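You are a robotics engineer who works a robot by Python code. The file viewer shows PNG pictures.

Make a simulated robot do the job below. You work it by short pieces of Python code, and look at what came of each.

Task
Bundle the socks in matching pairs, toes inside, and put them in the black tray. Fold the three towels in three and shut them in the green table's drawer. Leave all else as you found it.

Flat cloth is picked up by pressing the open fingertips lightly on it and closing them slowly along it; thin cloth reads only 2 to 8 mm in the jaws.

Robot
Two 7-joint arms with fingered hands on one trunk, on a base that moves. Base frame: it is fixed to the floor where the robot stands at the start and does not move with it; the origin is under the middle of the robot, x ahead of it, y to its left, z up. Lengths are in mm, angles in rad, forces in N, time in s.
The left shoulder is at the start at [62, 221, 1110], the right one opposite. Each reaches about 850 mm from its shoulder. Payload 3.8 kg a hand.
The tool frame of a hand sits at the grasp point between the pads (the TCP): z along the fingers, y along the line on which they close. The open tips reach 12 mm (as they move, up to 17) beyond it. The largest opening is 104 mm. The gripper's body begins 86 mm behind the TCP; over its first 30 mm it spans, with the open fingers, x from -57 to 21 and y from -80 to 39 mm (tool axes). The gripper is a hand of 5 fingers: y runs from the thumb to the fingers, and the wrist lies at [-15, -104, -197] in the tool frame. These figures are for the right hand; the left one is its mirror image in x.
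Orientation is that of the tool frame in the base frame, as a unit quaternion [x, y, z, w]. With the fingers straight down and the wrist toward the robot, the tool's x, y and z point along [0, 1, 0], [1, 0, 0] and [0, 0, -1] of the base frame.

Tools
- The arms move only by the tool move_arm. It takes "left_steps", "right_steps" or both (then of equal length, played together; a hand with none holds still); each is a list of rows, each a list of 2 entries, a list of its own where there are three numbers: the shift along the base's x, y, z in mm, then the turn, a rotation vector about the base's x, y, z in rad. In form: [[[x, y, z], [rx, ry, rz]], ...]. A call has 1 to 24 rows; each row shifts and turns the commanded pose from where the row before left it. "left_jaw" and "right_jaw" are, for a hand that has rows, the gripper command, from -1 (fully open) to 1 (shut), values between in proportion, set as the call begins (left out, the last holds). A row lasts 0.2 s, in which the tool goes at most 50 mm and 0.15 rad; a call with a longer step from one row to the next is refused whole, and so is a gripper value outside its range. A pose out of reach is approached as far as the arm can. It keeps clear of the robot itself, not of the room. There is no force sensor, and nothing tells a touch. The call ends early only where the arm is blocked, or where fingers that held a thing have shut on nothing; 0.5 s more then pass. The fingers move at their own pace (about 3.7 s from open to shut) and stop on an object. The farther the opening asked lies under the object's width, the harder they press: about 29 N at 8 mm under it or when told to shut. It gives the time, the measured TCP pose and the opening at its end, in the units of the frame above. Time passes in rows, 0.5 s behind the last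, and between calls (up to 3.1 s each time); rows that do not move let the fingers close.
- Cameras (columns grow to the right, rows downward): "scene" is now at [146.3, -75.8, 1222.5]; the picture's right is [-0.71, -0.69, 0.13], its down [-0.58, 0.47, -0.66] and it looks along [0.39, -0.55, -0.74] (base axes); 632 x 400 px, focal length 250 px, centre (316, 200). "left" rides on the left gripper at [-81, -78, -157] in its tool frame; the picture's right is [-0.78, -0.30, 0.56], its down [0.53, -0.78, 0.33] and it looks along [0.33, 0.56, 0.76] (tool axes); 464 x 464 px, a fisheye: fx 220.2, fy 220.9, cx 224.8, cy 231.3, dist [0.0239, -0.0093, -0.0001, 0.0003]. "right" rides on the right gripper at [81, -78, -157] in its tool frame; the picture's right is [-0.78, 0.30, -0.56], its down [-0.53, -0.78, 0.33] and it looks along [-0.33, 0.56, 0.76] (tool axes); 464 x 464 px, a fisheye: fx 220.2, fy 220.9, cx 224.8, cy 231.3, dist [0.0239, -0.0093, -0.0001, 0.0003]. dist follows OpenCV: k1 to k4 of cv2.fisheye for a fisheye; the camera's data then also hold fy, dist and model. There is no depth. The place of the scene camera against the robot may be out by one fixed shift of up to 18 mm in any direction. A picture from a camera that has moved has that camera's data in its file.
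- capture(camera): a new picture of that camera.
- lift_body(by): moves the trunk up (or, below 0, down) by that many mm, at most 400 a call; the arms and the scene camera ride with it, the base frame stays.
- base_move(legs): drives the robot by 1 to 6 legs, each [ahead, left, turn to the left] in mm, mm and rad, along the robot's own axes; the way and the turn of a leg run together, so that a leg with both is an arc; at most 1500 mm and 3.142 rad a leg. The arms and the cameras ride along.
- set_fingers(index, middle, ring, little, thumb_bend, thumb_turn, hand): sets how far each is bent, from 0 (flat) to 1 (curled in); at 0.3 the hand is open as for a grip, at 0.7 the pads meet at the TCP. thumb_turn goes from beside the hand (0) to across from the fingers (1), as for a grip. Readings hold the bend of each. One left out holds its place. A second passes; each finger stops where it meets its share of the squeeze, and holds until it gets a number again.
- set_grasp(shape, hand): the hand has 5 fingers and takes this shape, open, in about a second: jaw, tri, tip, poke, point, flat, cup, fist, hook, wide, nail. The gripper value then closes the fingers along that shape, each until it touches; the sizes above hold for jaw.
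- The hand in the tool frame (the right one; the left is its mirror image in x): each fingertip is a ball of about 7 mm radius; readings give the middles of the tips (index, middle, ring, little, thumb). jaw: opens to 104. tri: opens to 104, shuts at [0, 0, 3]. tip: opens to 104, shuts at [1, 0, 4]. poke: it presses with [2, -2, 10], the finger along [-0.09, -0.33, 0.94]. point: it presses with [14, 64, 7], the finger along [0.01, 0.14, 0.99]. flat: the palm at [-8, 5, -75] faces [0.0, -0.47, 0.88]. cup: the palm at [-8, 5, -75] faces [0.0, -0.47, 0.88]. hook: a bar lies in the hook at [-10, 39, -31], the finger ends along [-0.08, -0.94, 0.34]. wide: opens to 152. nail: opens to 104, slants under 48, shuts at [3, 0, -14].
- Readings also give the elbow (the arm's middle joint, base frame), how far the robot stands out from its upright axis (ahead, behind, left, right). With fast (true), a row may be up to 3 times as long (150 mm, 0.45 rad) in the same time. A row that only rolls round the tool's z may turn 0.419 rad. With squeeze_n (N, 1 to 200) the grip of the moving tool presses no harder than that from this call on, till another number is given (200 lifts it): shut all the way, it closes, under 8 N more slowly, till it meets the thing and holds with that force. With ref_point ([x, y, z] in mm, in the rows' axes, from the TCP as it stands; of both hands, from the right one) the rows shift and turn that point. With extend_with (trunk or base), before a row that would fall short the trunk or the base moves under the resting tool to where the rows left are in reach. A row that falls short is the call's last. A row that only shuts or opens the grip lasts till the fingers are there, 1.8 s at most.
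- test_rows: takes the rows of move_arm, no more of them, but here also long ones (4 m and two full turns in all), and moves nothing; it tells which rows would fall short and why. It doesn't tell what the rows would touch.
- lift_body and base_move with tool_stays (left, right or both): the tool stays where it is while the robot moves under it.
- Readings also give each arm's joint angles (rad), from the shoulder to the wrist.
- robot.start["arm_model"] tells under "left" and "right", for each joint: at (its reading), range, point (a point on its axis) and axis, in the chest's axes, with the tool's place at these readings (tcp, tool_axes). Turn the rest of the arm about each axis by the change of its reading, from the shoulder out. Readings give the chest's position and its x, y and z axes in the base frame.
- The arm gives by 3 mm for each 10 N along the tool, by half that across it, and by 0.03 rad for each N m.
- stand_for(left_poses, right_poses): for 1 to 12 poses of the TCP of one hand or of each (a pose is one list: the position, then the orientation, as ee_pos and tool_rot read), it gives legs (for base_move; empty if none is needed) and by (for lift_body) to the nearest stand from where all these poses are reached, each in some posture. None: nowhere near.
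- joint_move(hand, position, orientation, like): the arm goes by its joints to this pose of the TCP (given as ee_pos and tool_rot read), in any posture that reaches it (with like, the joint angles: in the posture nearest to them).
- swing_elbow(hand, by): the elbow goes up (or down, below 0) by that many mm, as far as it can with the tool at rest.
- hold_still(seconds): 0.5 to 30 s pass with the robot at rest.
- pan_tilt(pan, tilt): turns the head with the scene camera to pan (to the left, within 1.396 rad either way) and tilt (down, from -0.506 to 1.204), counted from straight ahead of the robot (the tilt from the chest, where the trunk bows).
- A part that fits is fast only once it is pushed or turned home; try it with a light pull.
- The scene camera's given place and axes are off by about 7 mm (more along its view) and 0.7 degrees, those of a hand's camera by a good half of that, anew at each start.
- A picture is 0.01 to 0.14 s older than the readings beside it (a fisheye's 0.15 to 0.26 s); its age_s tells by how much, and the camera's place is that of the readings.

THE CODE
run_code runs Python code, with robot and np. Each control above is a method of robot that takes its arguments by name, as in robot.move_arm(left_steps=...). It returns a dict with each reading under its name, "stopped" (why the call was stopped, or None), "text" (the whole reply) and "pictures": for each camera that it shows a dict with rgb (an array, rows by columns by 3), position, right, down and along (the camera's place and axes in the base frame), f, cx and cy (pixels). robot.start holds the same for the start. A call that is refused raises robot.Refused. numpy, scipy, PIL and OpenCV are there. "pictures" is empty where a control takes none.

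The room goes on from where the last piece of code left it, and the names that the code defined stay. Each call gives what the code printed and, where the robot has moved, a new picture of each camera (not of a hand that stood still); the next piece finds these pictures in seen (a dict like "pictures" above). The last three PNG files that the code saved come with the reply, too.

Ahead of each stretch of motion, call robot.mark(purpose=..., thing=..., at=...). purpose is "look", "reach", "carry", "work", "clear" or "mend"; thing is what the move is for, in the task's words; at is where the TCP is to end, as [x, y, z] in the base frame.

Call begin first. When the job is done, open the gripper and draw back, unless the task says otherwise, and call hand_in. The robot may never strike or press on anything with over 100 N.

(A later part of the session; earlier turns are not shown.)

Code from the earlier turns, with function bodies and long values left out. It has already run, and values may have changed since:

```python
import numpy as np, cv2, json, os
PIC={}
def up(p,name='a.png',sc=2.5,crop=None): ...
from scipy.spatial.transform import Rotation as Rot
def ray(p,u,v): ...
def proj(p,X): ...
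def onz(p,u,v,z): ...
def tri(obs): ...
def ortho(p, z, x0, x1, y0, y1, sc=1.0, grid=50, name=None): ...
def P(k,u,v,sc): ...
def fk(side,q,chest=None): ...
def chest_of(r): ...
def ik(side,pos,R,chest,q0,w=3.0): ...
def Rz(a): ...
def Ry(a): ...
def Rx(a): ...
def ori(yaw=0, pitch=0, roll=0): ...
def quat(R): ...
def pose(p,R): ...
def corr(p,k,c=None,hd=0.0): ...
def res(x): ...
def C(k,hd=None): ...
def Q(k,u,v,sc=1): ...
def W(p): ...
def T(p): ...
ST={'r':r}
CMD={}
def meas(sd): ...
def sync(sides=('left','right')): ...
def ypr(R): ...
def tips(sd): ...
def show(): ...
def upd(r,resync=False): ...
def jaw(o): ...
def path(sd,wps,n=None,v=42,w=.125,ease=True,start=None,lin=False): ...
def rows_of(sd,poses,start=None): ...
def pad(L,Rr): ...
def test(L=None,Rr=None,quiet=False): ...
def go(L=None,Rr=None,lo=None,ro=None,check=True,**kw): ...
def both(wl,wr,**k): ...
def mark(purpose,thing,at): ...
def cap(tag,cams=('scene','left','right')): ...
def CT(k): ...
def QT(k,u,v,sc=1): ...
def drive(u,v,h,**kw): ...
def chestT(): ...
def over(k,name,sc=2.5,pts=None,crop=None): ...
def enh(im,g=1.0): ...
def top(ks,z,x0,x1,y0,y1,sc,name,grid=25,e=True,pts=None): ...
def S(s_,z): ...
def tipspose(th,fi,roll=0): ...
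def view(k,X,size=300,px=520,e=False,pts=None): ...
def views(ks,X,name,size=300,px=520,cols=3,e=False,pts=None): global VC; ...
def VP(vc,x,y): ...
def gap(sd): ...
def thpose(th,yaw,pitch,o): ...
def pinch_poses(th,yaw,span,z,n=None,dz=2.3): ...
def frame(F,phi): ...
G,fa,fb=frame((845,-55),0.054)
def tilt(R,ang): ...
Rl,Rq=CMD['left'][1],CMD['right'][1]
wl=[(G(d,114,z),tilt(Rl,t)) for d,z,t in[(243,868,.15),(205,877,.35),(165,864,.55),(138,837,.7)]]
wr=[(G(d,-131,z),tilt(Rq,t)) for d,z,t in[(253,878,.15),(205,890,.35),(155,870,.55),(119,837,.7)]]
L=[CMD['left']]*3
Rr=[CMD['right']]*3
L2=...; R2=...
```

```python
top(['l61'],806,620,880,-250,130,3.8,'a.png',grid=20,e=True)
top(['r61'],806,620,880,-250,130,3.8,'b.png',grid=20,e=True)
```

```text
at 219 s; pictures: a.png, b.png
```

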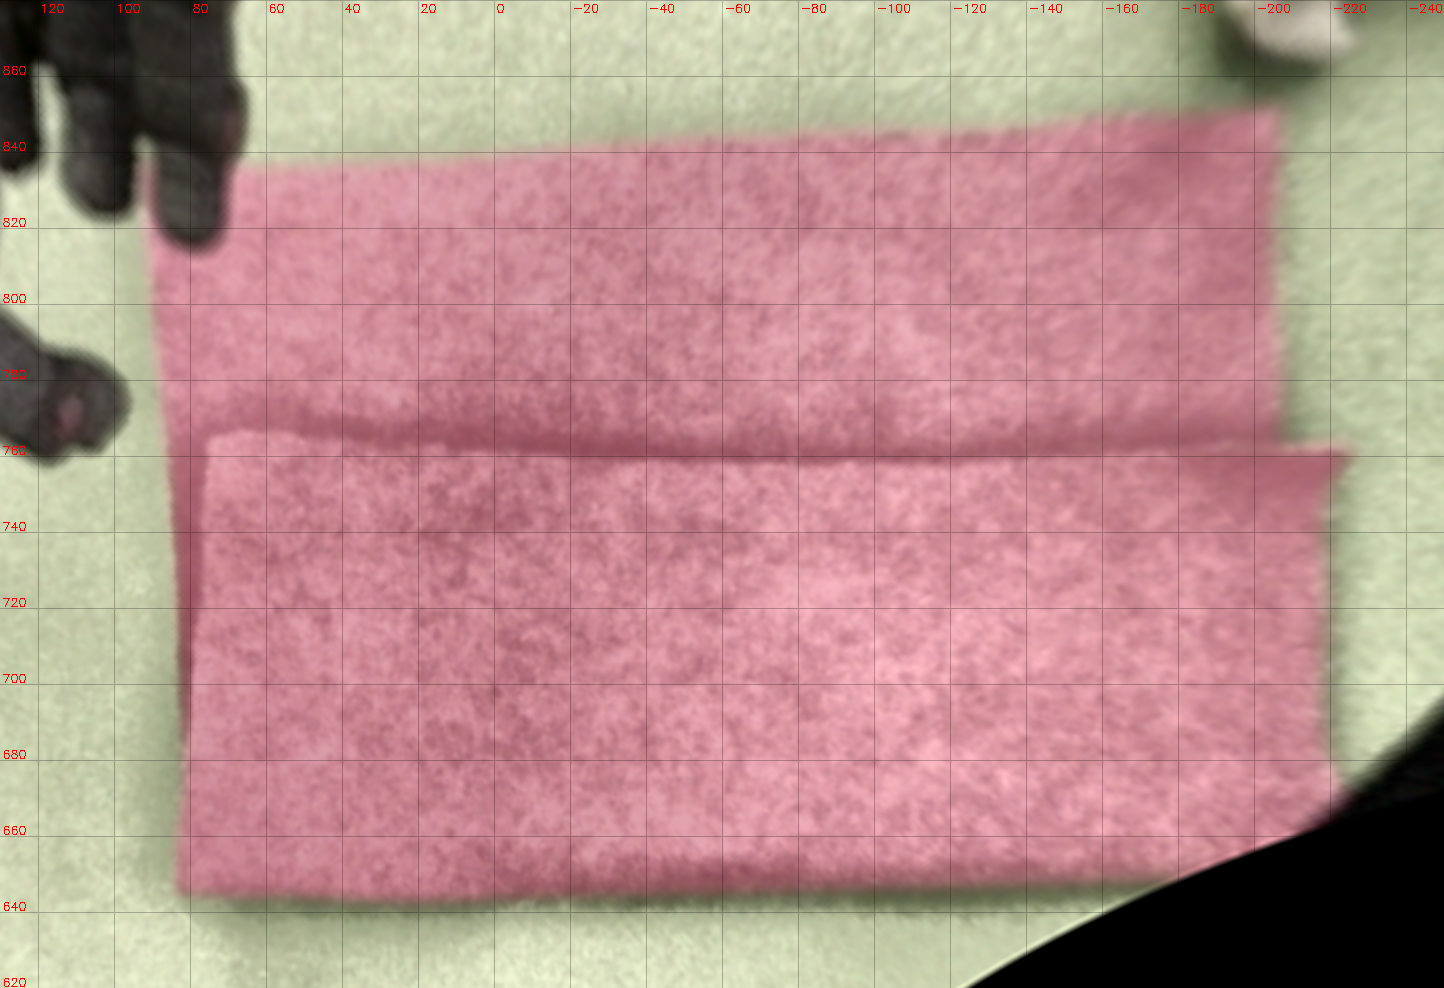

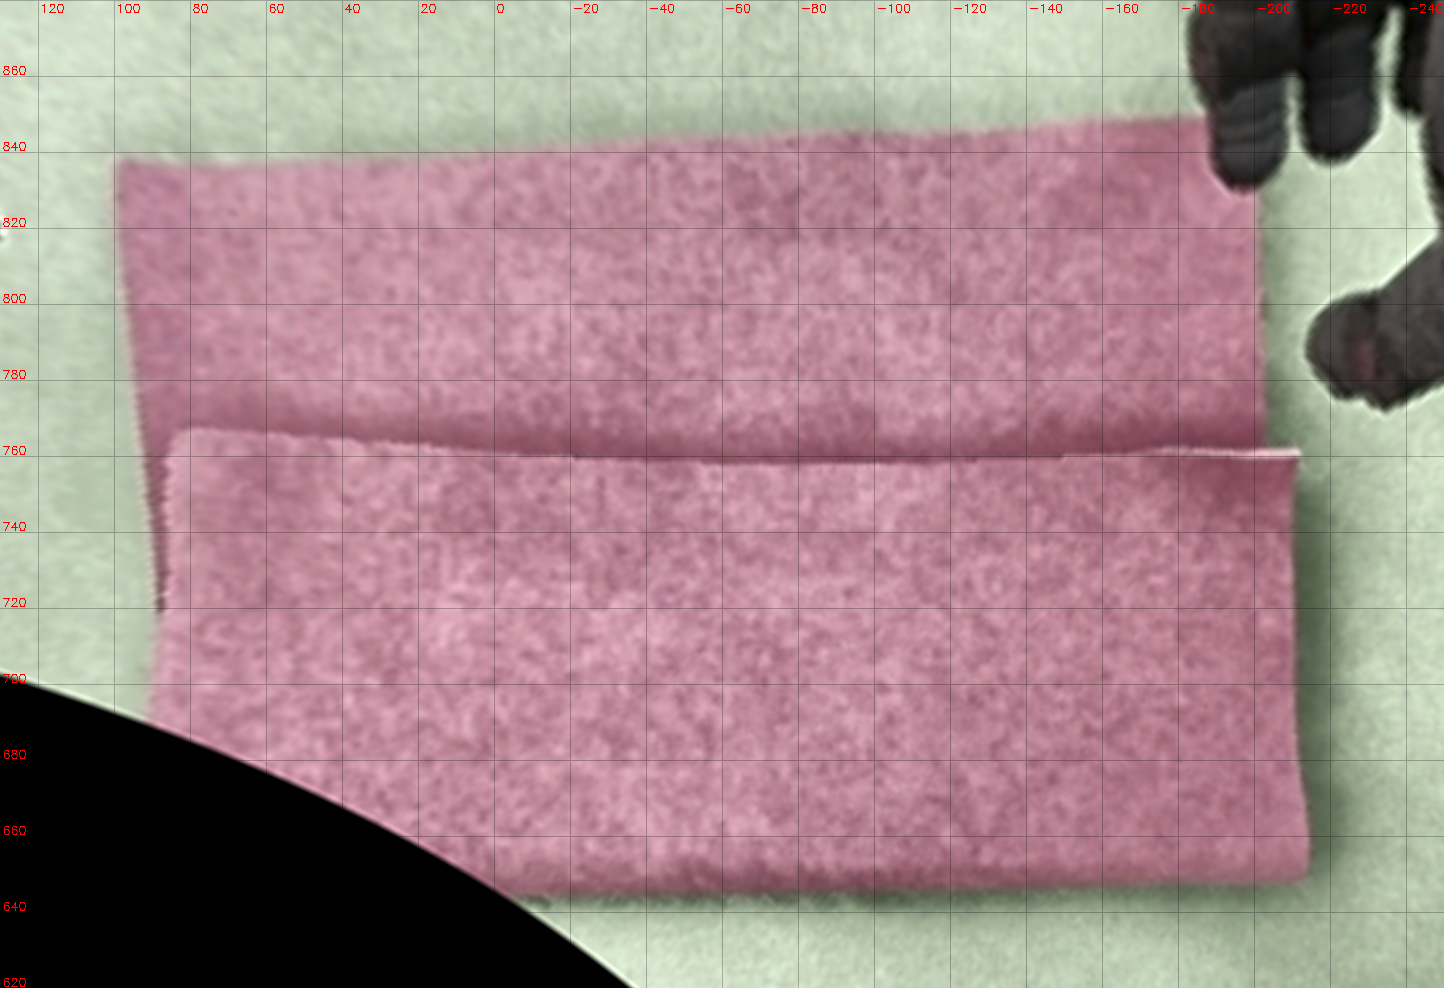

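```python
phi=0.03;da=np.array([np.cos(phi),np.sin(phi),0])
def spread(fi,s0,s1,z,dz,n):
    out=[]
    for sp in np.linspace(s0,s1,n+1):
        f=np.array([fi[0],fi[1],z+dz]);p,R,o=tipspose(f-sp*da-[0,0,dz],f);out.append((p,R))
    return out
SL=spread((783,52),72,104,802.0,0.6,6);SR=spread((778,-172),72,92,801.5,0.6,6)
mark('mend','pink towel, first fold',SL[0][0])
L,Rr=both([(SL[0][0]+[0,0,22],SL[0][1])],[(SR[0][0]+[0,0,22],SR[0][1])],v=16,w=.08)
L+=path('left',[SL[0]],n=3,ease=False,start=L[-1]);Rr+=path('right',[SR[0]],n=3,ease=False,start=Rr[-1])
go(L,Rr,lo=58,ro=58);show()
cap('62',('left','right'))
SR=SR[:1]+spread((778,-172),72,92,801.5,0.6,4)[1:]
go(SL[1:],SR[1:],lo=90,ro=78);show()
cap('63')
top(['l62','l63'],806,610,880,-250,130,2,'a.png',grid=20,e=True)
top(['r62','r63'],806,610,880,-250,130,2,'b.png',grid=20,e=True)
```

```text
t 220.8 stopped None robot(T) [279. -79.] -0.002 chest [253.1, -101.8, 1252.8] out [540.0, 370.0, 470.0, 460.0]
left [746.7  50.  816.1] ypr [ 0.032  0.001 -0.001] err [-0.3 -0.9  3.3] open 57.1 bend [0.48, 0.48, 0.48, 0.48, 0.49, 1.0] tipz [804.9 805.  808.4 821.  806. ] q [1.431, 0.716, -2.077, 1.847, 0.445, -0.983, 1.735] elb [ 535.  317. 1193.]
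right [ 741.8 -172.6  816.1] ypr [ 0.032  0.007 -0.001] err [-0.2  0.5  3.8] open 57.6 bend [0.48, 0.47, 0.48, 0.48, 0.48, 1.0] tipz [805.2 805.9 810.  820.6 806.1] q [0.942, 0.728, -1.506, 1.836, 0.319, -1.119, 1.358] elb [ 489. -470. 1104.]
t 222.5 stopped None robot(T) [279. -79.] -0.003 chest [253.4, -101.8, 1252.7] out [520.0, 370.0, 480.0, 460.0]
left [731.3  49.2 817.4] ypr [ 0.03   0.    -0.003] err [ 0.3 -1.2  4.6] open 76.3 bend [0.43, 0.39, 0.41, 0.42, 0.43, 1.0] tipz [804.1 806.3 809.8 824.4 805.9] q [1.422, 0.738, -2.075, 1.902, 0.421, -1.016, 1.752] elb [ 531.  321. 1192.]
right [ 731.2 -172.5  815.5] ypr [0.032 0.003 0.   ] err [-0.8  0.9  3.2] open 69.1 bend [0.45, 0.42, 0.47, 0.48, 0.43, 0.99] tipz [804.  804.8 809.1 818.5 805.2] q [0.929, 0.742, -1.508, 1.869, 0.307, -1.136, 1.368] elb [ 485. -473. 1103.]
at 223 s; pictures: scene, right, left, a.png, b.png
```

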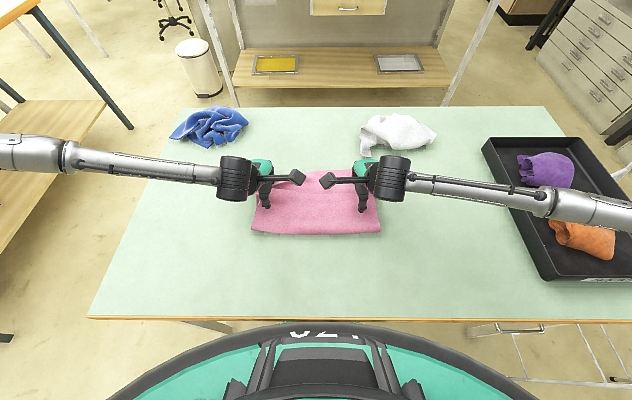

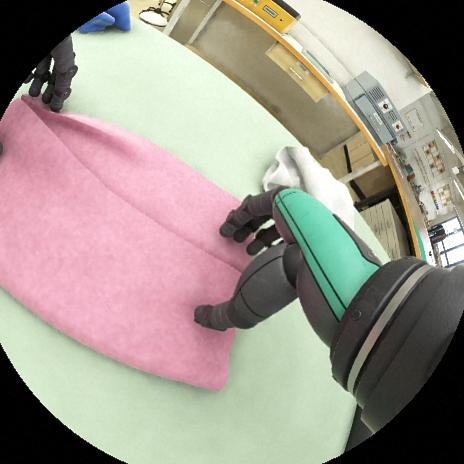

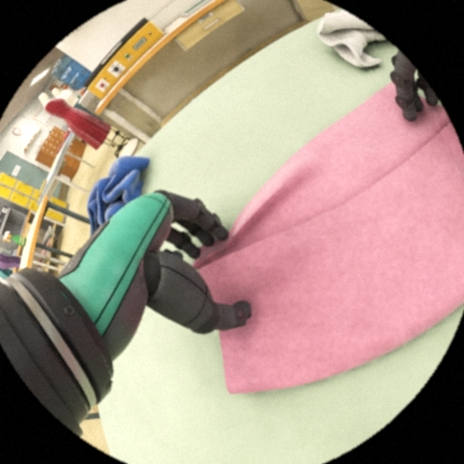

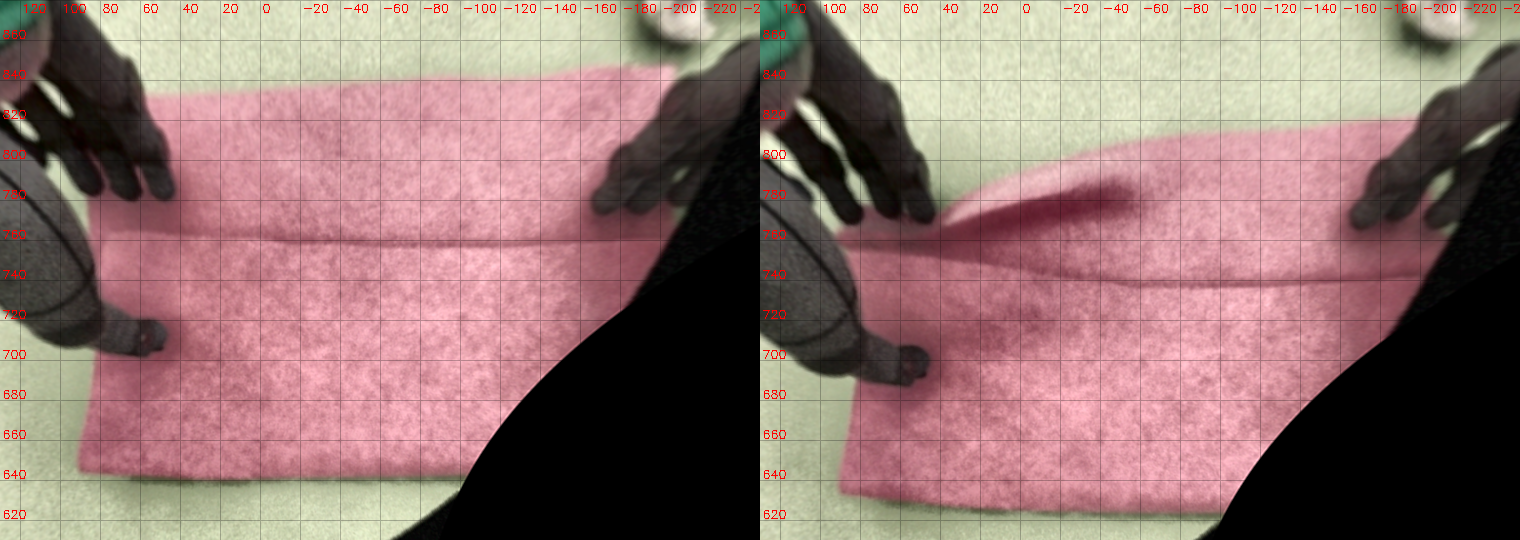

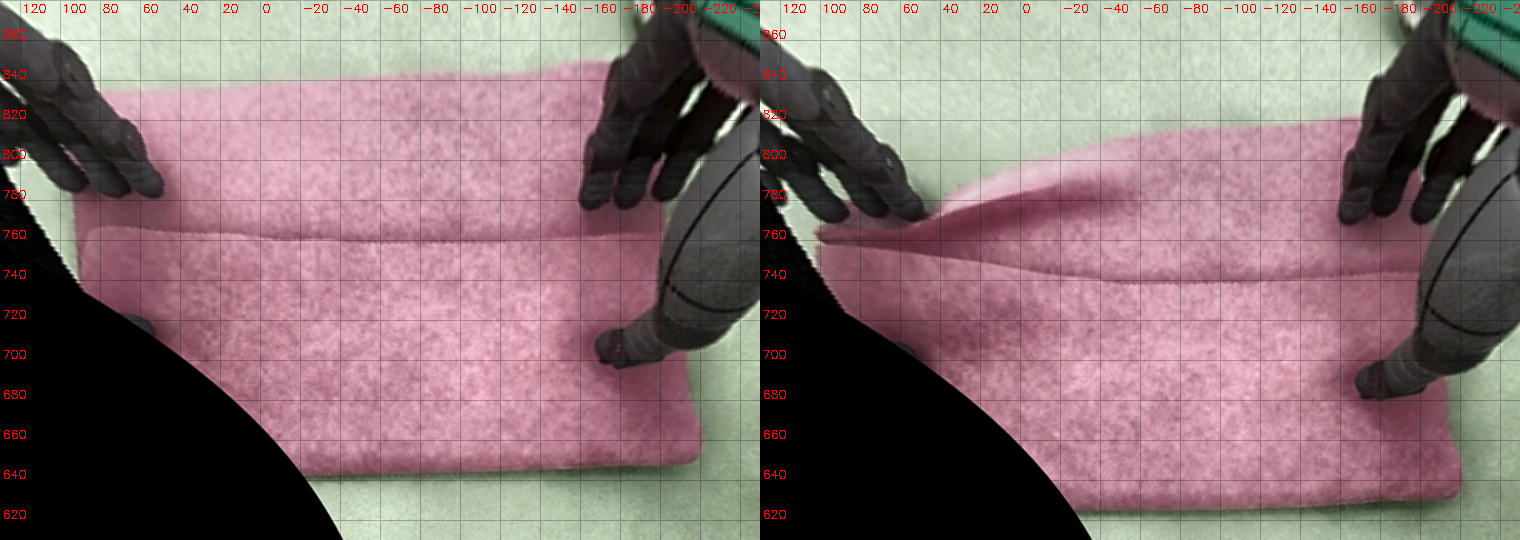

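```python
V=views(['l62','r62','s62' if 's62' in PIC else 's61','l63','r63','s63'],[770,40,810],'a.png',size=200,cols=3,e=True)
print(ST['r']['left_fingertips'],ST['r']['right_fingertips'])
```

```text
[[-5.7, 40.8, 6.3], [10.6, 47.3, 4.1], [28.3, 45.1, 0.5], [43.0, 46.8, -14.1], [0.4, -33.6, 4.5]] [[6.2, 39.8, 4.6], [-11.1, 44.1, 3.8], [-27.9, 37.0, -0.5], [-42.2, 35.8, -9.9], [0.7, -44.3, 3.2]]
at 223 s; pictures: a.png
```

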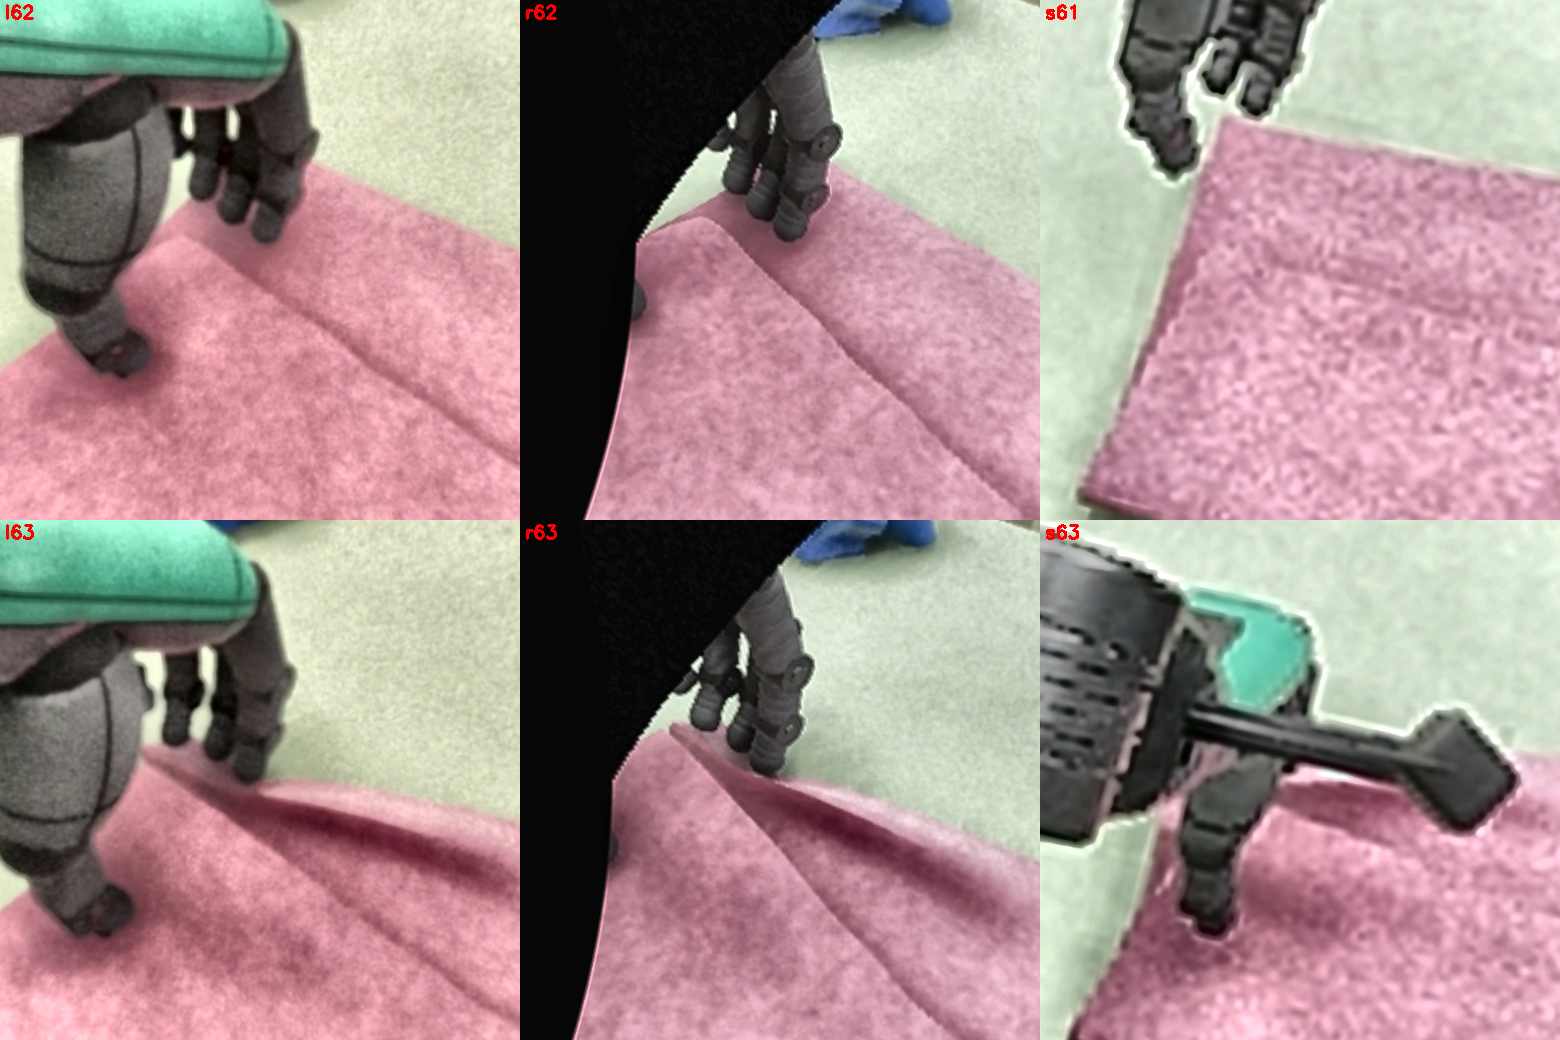

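```python
pl,Rl=CMD['left'];pr,Rq=CMD['right']
mark('mend','pink towel, far corner',pl+[55,0,35])
Rl2=ori(phi,-.08);
L=path('left',[(pl+[3,0,5],Rl2)],n=2,ease=False)
L+=path('left',[(pl+[45,0,5],Rl2),(pl+[55,0,35],ori(phi,0))],v=14,start=L[-1])
Rr=path('right',[(pr+[0,0,12],Rq),(pr+[35,0,37],Rq)],n=len(L))
go(L,Rr,lo=76,ro=60);show()
cap('64')
top(['l64','r64'],806,610,880,-250,130,2,'a.png',grid=20,e=True)
```

```text
STOPPED stopped in row 7 (right hand): the held thing left the tool; the commanded pose is now the measured one
t 224.9 stopped stopped in row 7 (right hand): the held thing left the tool; the commanded pose is now the measured one robot(T) [279. -79.] -0.002 chest [256.2, -101.8, 1251.9] out [580.0, 370.0, 460.0, 460.0]
left [781.2  50.6 824. ] ypr [ 0.03  -0.051  0.001] err [ -4.8   0.1 -23.8] open 75.6 bend [0.4, 0.39, 0.41, 0.41, 0.41, 0.99] tipz [811.9 810.2 813.6 828.1 816.5] q [1.487, 0.661, -2.07, 1.723, 0.634, -0.909, 1.604] elb [ 548.  304. 1204.]
right [ 754.4 -172.8  846.2] ypr [ 0.03   0.007 -0.001] err [-12.6   0.6  -3.1] open 49.9 bend [0.49, 0.49, 0.5, 0.49, 0.55, 1.0] tipz [834.8 835.5 838.  851.7 835.9] q [1.004, 0.744, -1.485, 1.873, 0.396, -1.161, 1.319] elb [ 497. -474. 1116.]
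Traceback (most recent call last):
  File "code71", line 8, in <module>
    go(L,Rr,lo=76,ro=60);show()
    ~~^^^^^^^^^^^^^^^^^^
  File "code10", line 77, in go
    print('STOPPED',r['stopped']);show();sync();raise RuntimeError('stopped')
                                                ^^^^^^^^^^^^^^^^^^^^^^^^^^^^^
RuntimeError: stopped
at 225 s; pictures: scene, right, left
```

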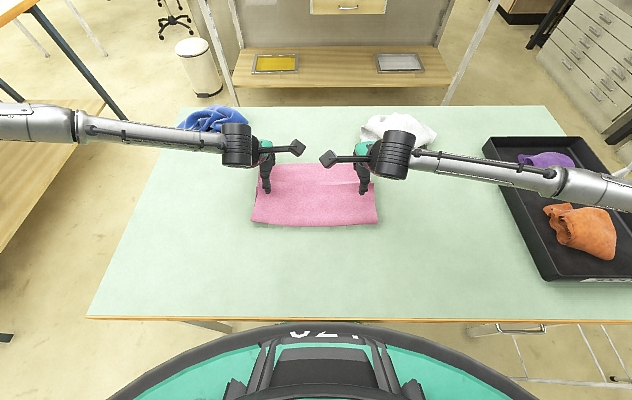

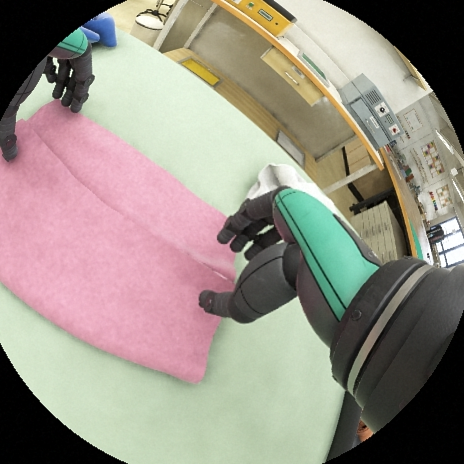

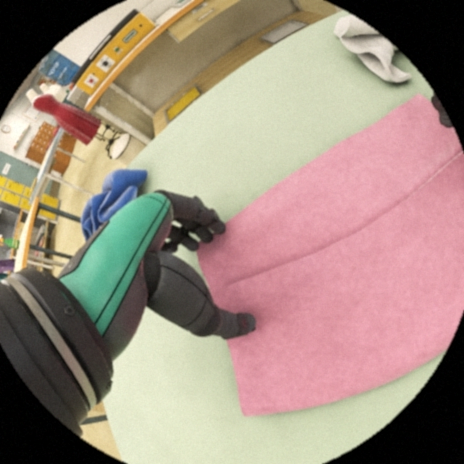

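```python
cap('64')
top(['l64','r64'],806,610,880,-250,130,2,'a.png',grid=20,e=True)
top(['s64'],806,610,880,-250,130,3,'b.png',grid=20,e=True)
```

```text
at 225 s; pictures: a.png, b.png
```

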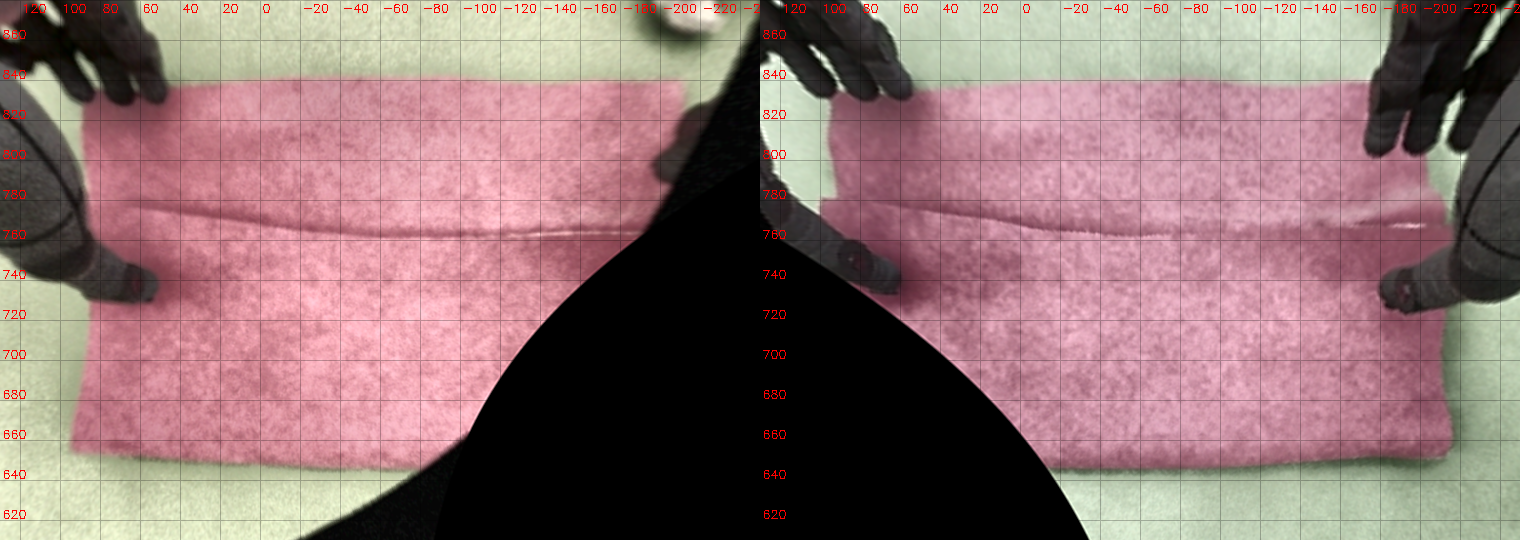

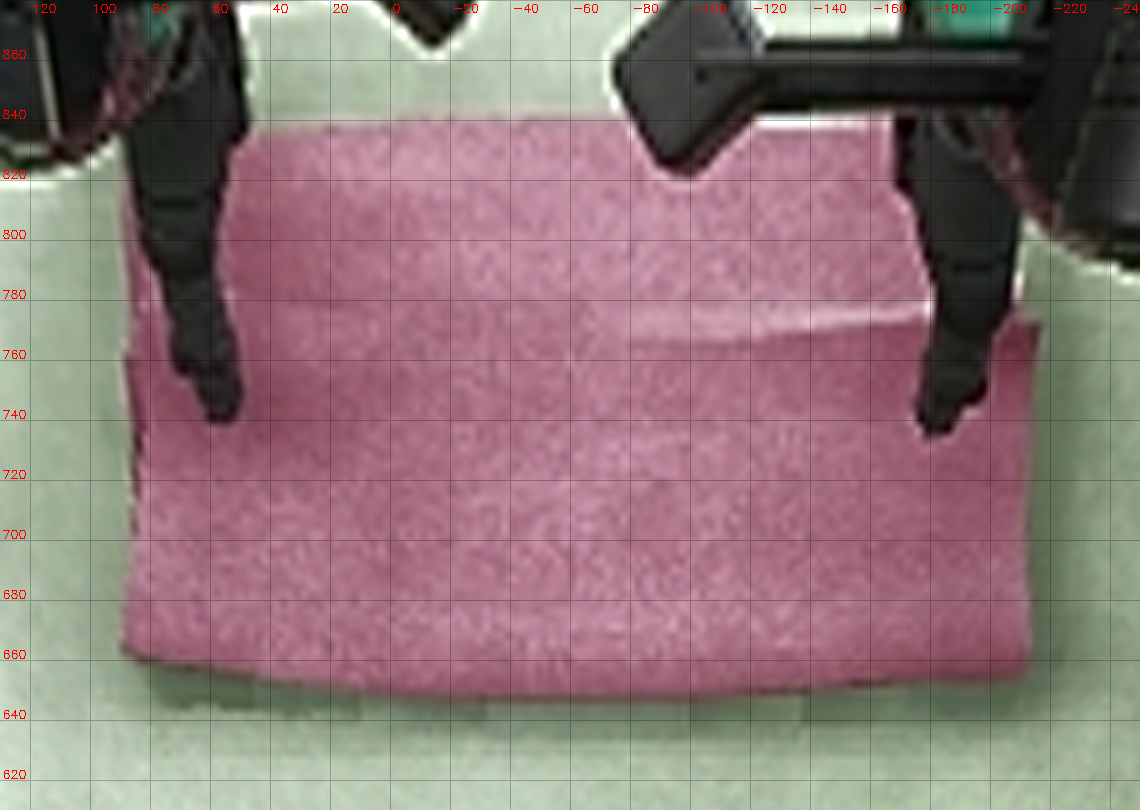

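```python
def go(L=None,Rr=None,lo=None,ro=None,check=True,cont=False,**kw):
    L,Rr=pad(L,Rr);n=len(L or Rr)
    if check and not test(L,Rr,quiet=True):
        test(L,Rr);raise RuntimeError('not reachable')
    i=0
    while i<n:
        a=dict(kw)
        for sd,ps,o in(('left',L,lo),('right',Rr,ro)):
            if ps:
                a[sd+'_steps']=rows_of(sd,ps[i:i+24])
                if o is not None: a[sd+'_jaw']=jaw(o)
        r=robot.move_arm(**a);upd(r)
        if r['stopped']:
            print('STOPPED',r['stopped']);sync()
            if cont and 'left the tool' in r['stopped']:
                import re
                i+=int(re.search(r'row (\d+)',r['stopped']).group(1))-1
                if i>=n: break
                continue
            show();raise RuntimeError('stopped')
        for sd,ps in(('left',L),('right',Rr)):
            if ps: CMD[sd]=ps[i:i+24][-1]
        i+=24
    return r
bl,o,cll=pinch_poses([817,82],-1.57,60,801.5,dz=2.2)
br,o,clr=pinch_poses([819,-201],1.57,60,801.5,dz=2.2)
mark('mend','pink towel, far corners',bl[0])
L,Rr=both([(CMD['left'][0]+[5,0,22],ori(-.3)),(bl[0]+[0,0,24],bl[1])],[(CMD['right'][0]+[10,0,4],ori(.3)),(br[0]+[0,0,24],br[1])],w=.13)
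test(L+[bl]+cll,Rr+[br]+clr)
go(L,Rr,lo=o,ro=o,cont=True);show()
cap('65');dn=[np.r_[t[:2],804] for sd in('left','right') for t in tips(sd)]
top(['s65'],806,610,880,-250,130,3,'b.png',grid=20,e=True,pts=dn)
top(['l65','r65'],806,610,880,-250,130,2,'a.png',grid=20,e=True,pts=dn)
```

```text
test: every row is in reach
t 228.3 stopped None robot(T) [279. -79.] -0.002 chest [256.0, -102.0, 1252.1] out [600.0, 370.0, 420.0, 400.0]
left [817.5  52.5 837.4] ypr [-1.573  0.04   0.   ] err [0.5 0.3 0.3] open 46.1 bend [0.52, 0.53, 0.52, 0.52, 0.52, 1.0] tipz [827.4 827.5 830.1 843.3 826.5] q [1.3, 0.567, -1.719, 1.009, 2.264, -0.956, -1.484] elb [ 552.  276. 1164.]
right [ 818.6 -170.8  837.1] ypr [1.566 0.042 0.   ] err [-0.4  0.3  0. ] open 46.3 bend [0.52, 0.52, 0.52, 0.52, 0.51, 1.0] tipz [826.8 827.1 831.  843.  825.5] q [1.15, 0.496, -1.419, 0.993, 1.965, -1.028, -1.354] elb [ 547. -411. 1132.]
at 228 s; pictures: scene, right, left, b.png, a.png
```

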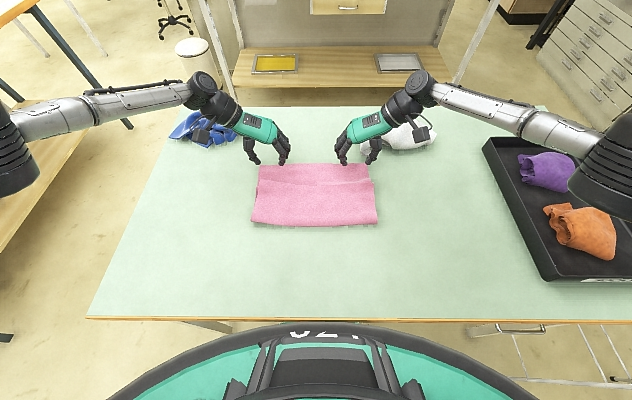

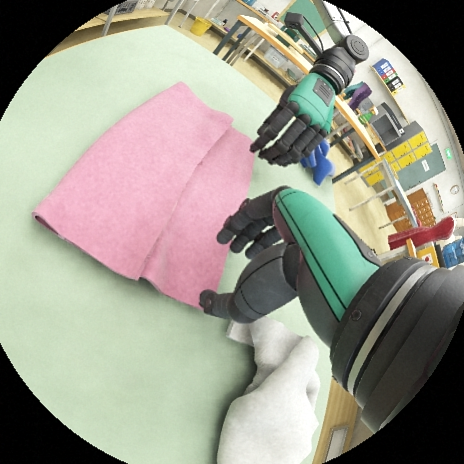

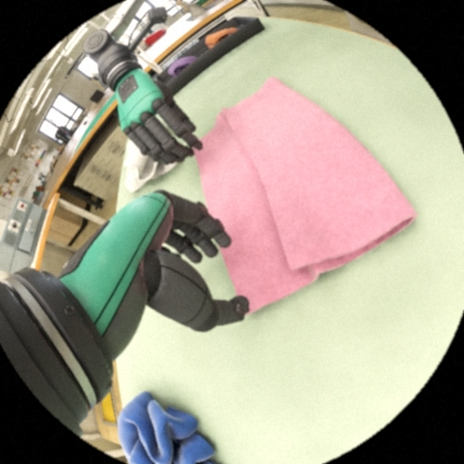

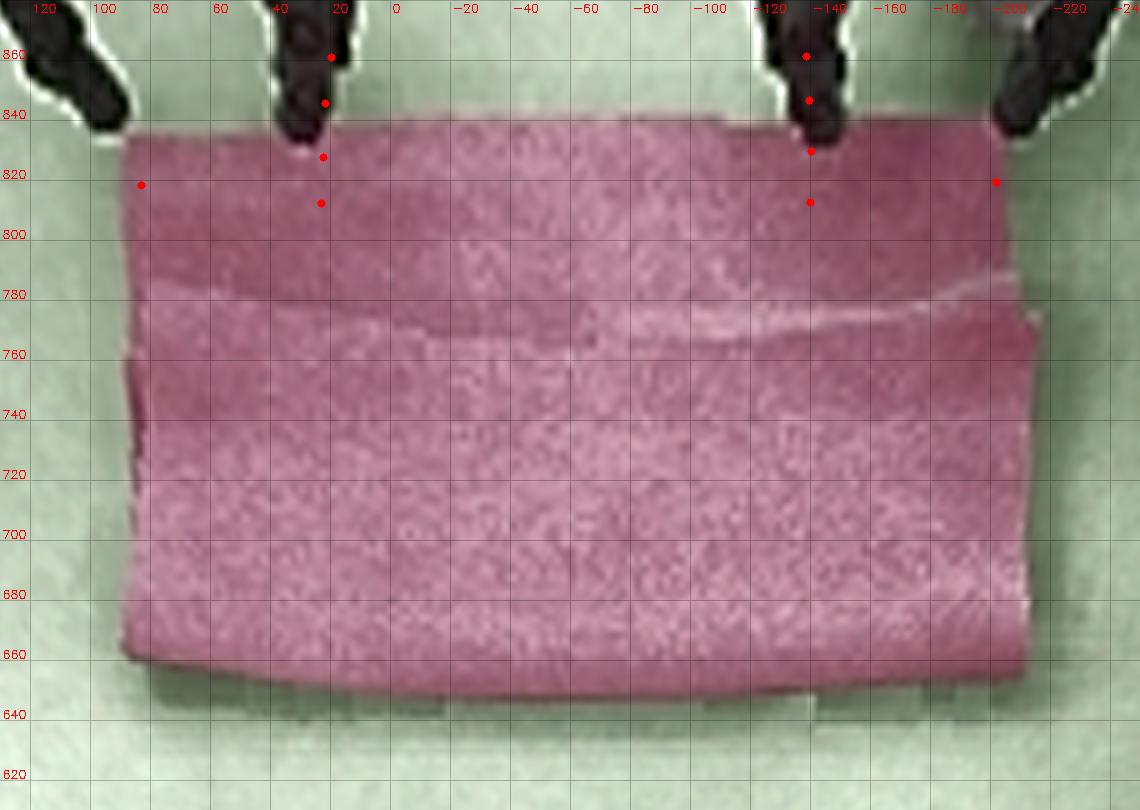

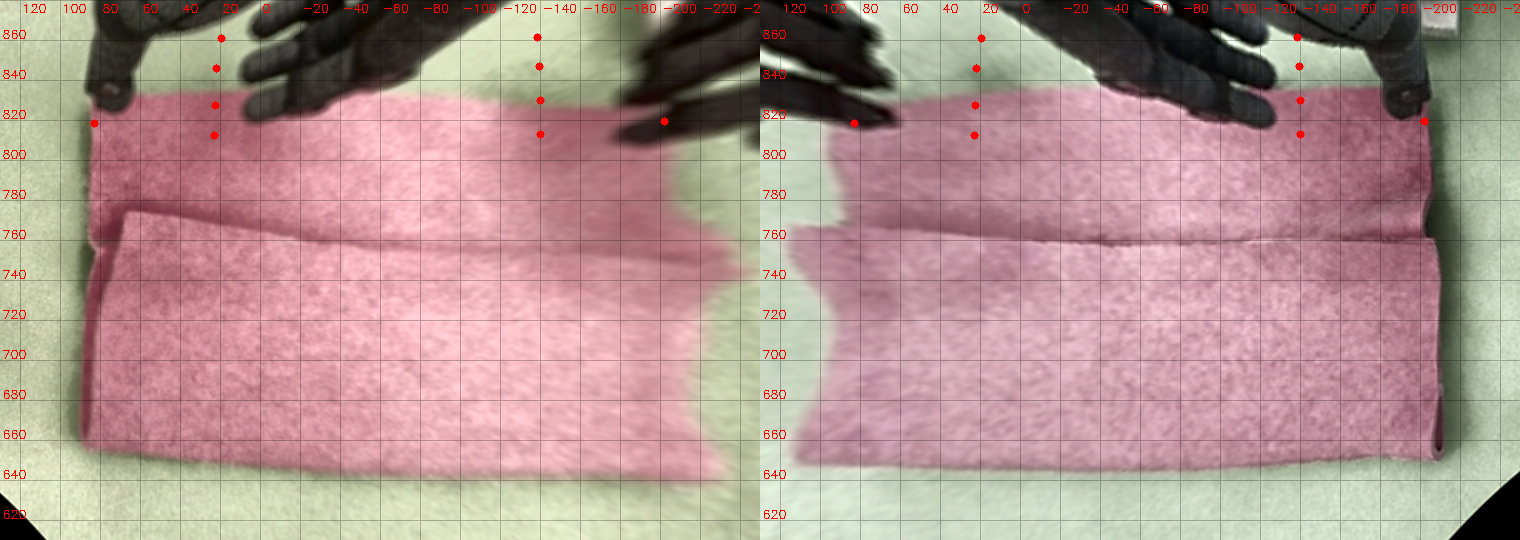

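```python
bl,o,cll=pinch_poses([815,75],-1.57,60,801.5,dz=2.2)
br,o,clr=pinch_poses([818,-193],1.57,60,801.5,dz=2.2)
L,Rr=both([(bl[0]+[0,0,10],bl[1]),bl],[(br[0]+[0,0,10],br[1]),br],v=10)
go(L,Rr);show()
cap('66',('left','right'))
go(cll+[cll[-1]],clr+[clr[-1]],lo=0,ro=0,cont=True);show();print(gap('left'),gap('right'),ST['r']['left_fingertips'],ST['r']['right_fingertips'])
cap('67')
V=views(['l66','l67','s67'],[815,40,815],'a.png',size=180)
V=views(['r66','r67','s67'],[815,-160,815],'b.png',size=180)
```

```text
t 229.6 stopped None robot(T) [279. -79.] -0.002 chest [254.4, -101.7, 1252.0] out [600.0, 370.0, 410.0, 390.0]
left [814.9  45.3 815.1] ypr [-1.569  0.038 -0.   ] err [-0.1  0.1  2. ] open 46.1 bend [0.52, 0.53, 0.52, 0.52, 0.52, 1.0] tipz [805.  805.2 807.8 821.  804.2] q [1.251, 0.522, -1.703, 0.948, 2.257, -0.941, -1.511] elb [ 554.  264. 1150.]
right [ 818.3 -163.2  815.2] ypr [1.566 0.04  0.   ] err [ 0.2 -0.1  2.1] open 46.6 bend [0.52, 0.52, 0.52, 0.52, 0.51, 1.0] tipz [804.8 805.1 809.  821.  803.6] q [1.115, 0.44, -1.412, 0.916, 1.957, -1.011, -1.393] elb [ 548. -396. 1121.]
t 232.1 stopped None robot(T) [279. -79.] -0.002 chest [253.9, -101.7, 1252.0] out [600.0, 370.0, 400.0, 380.0]
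left [815.3  22.1 815.7] ypr [-1.565  0.09   0.   ] err [ 0.3 -0.2  3.1] open 0.0 bend [0.7, 0.71, 0.72, 0.72, 0.67, 1.0] tipz [805.5 804.8 809.1 821.7 805.1] q [1.223, 0.487, -1.663, 0.923, 2.278, -0.934, -1.527] elb [ 554.  255. 1143.]
right [ 818.  -140.7  815.9] ypr [ 1.568  0.086 -0.006] err [-0.  -0.4  3.3] open 0.0 bend [0.71, 0.71, 0.72, 0.72, 0.67, 1.0] tipz [805.1 803.4 808.3 821.2 803.4] q [1.115, 0.405, -1.421, 0.89, 2.011, -0.988, -1.422] elb [ 550. -386. 1119.]
15.7 15.7 [[-6.2, 3.7, 3.5], [12.8, 2.0, 4.1], [27.2, -0.3, -0.4], [42.8, 1.9, -12.9], [-0.4, -12.8, 2.5]] [[6.3, 2.2, 4.0], [-8.4, 3.5, 5.9], [-27.8, -1.0, 0.7], [-43.4, 1.9, -11.9], [1.4, -12.8, 4.4]]
at 233 s; pictures: scene, right, left, a.png, b.png
```

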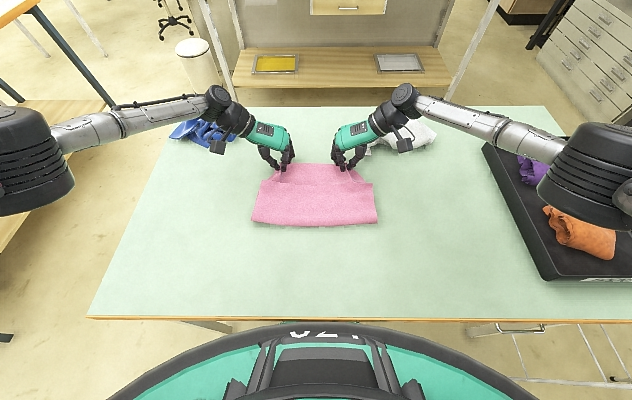

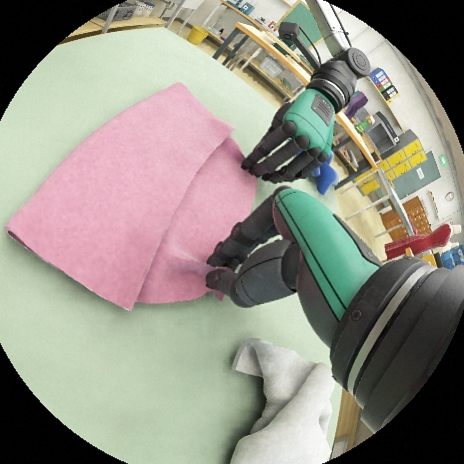

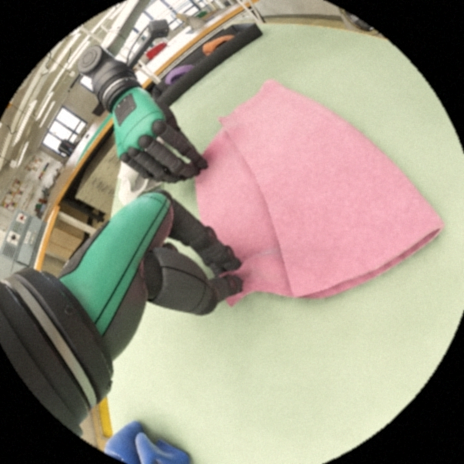

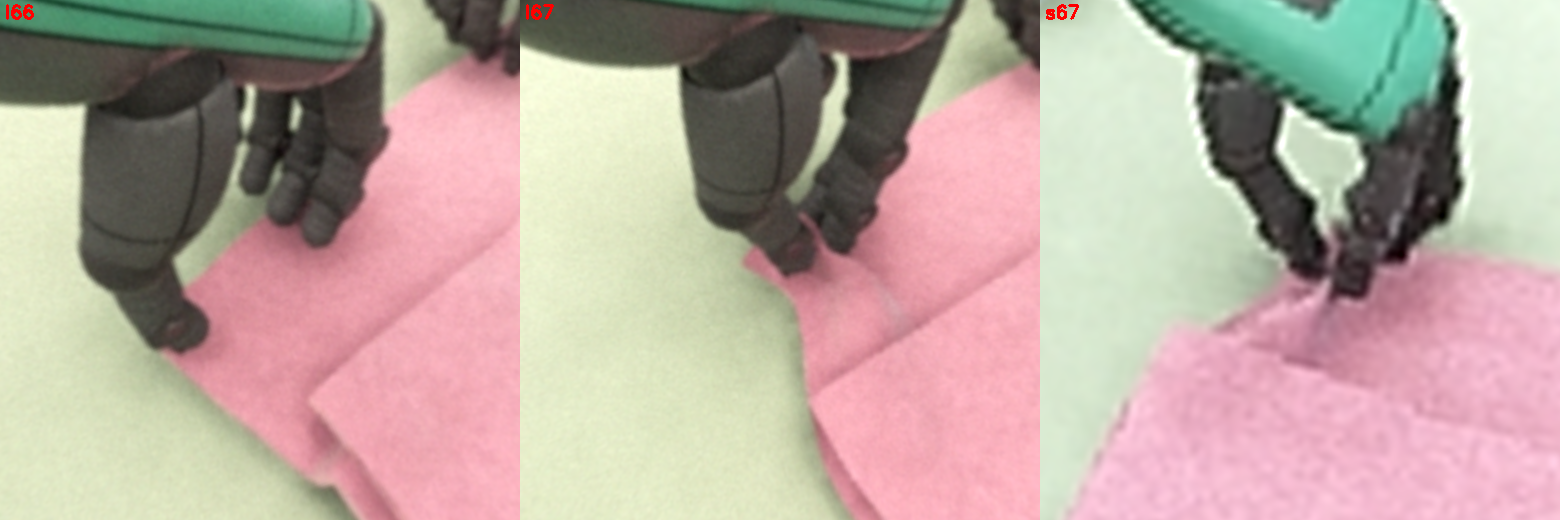

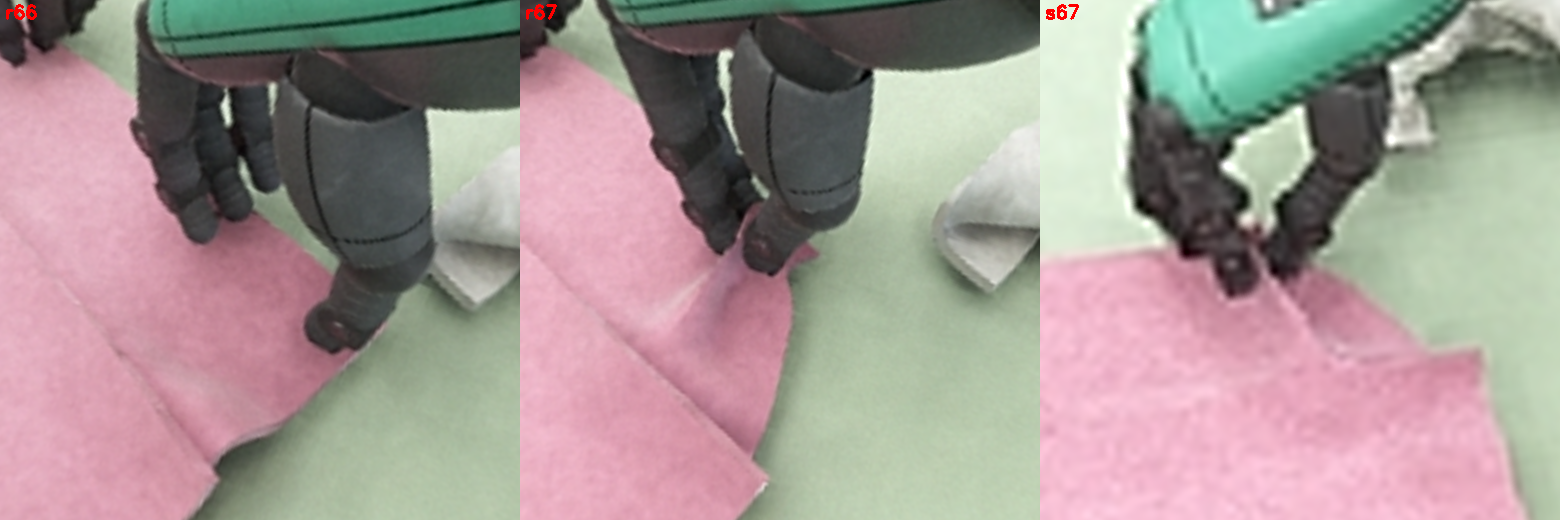

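```python
mark('mend','pink towel, open again',[630,22,1065])
Rl,Rq=ori(-1.57,.05),ori(1.57,.05)
pp=[(805,860),(750,945),(670,1005),(630,1065)]
L,Rr=both([([u,22,z],Rl) for u,z in pp],[([u+3,-140.5,z],Rq) for u,z in pp],v=28)
go(L,Rr);show();print(gap('left'),gap('right'))
cap('68')
V=views(['l68','r68','s68'],[620,-60,880],'b.png',size=520)
```

```text
t 235.7 stopped None robot(T) [279. -79.] -0.002 chest [254.8, -101.8, 1254.1] out [420.0, 370.0, 550.0, 520.0]
left [ 629.8   22.3 1065.6] ypr [-1.567  0.052  0.004] err [-0.2  0.3  0.6] open 0.0 bend [0.7, 0.71, 0.72, 0.72, 0.68, 1.0] tipz [1055.3 1054.  1059.1 1071.8 1054.7] q [1.799, 1.161, -1.751, 2.185, 2.044, -0.939, -0.7] elb [ 447.  400. 1273.]
right [ 632.4 -140.8 1065.3] ypr [1.568 0.05  0.003] err [-0.6 -0.3  0.3] open 0.0 bend [0.7, 0.71, 0.72, 0.72, 0.68, 1.0] tipz [1054.7 1052.7 1057.5 1070.2 1054.7] q [1.482, 1.037, -1.408, 2.155, 1.878, -1.033, -0.541] elb [ 476. -535. 1234.]
14.7 14.1
at 237 s; pictures: scene, right, left, b.png
```

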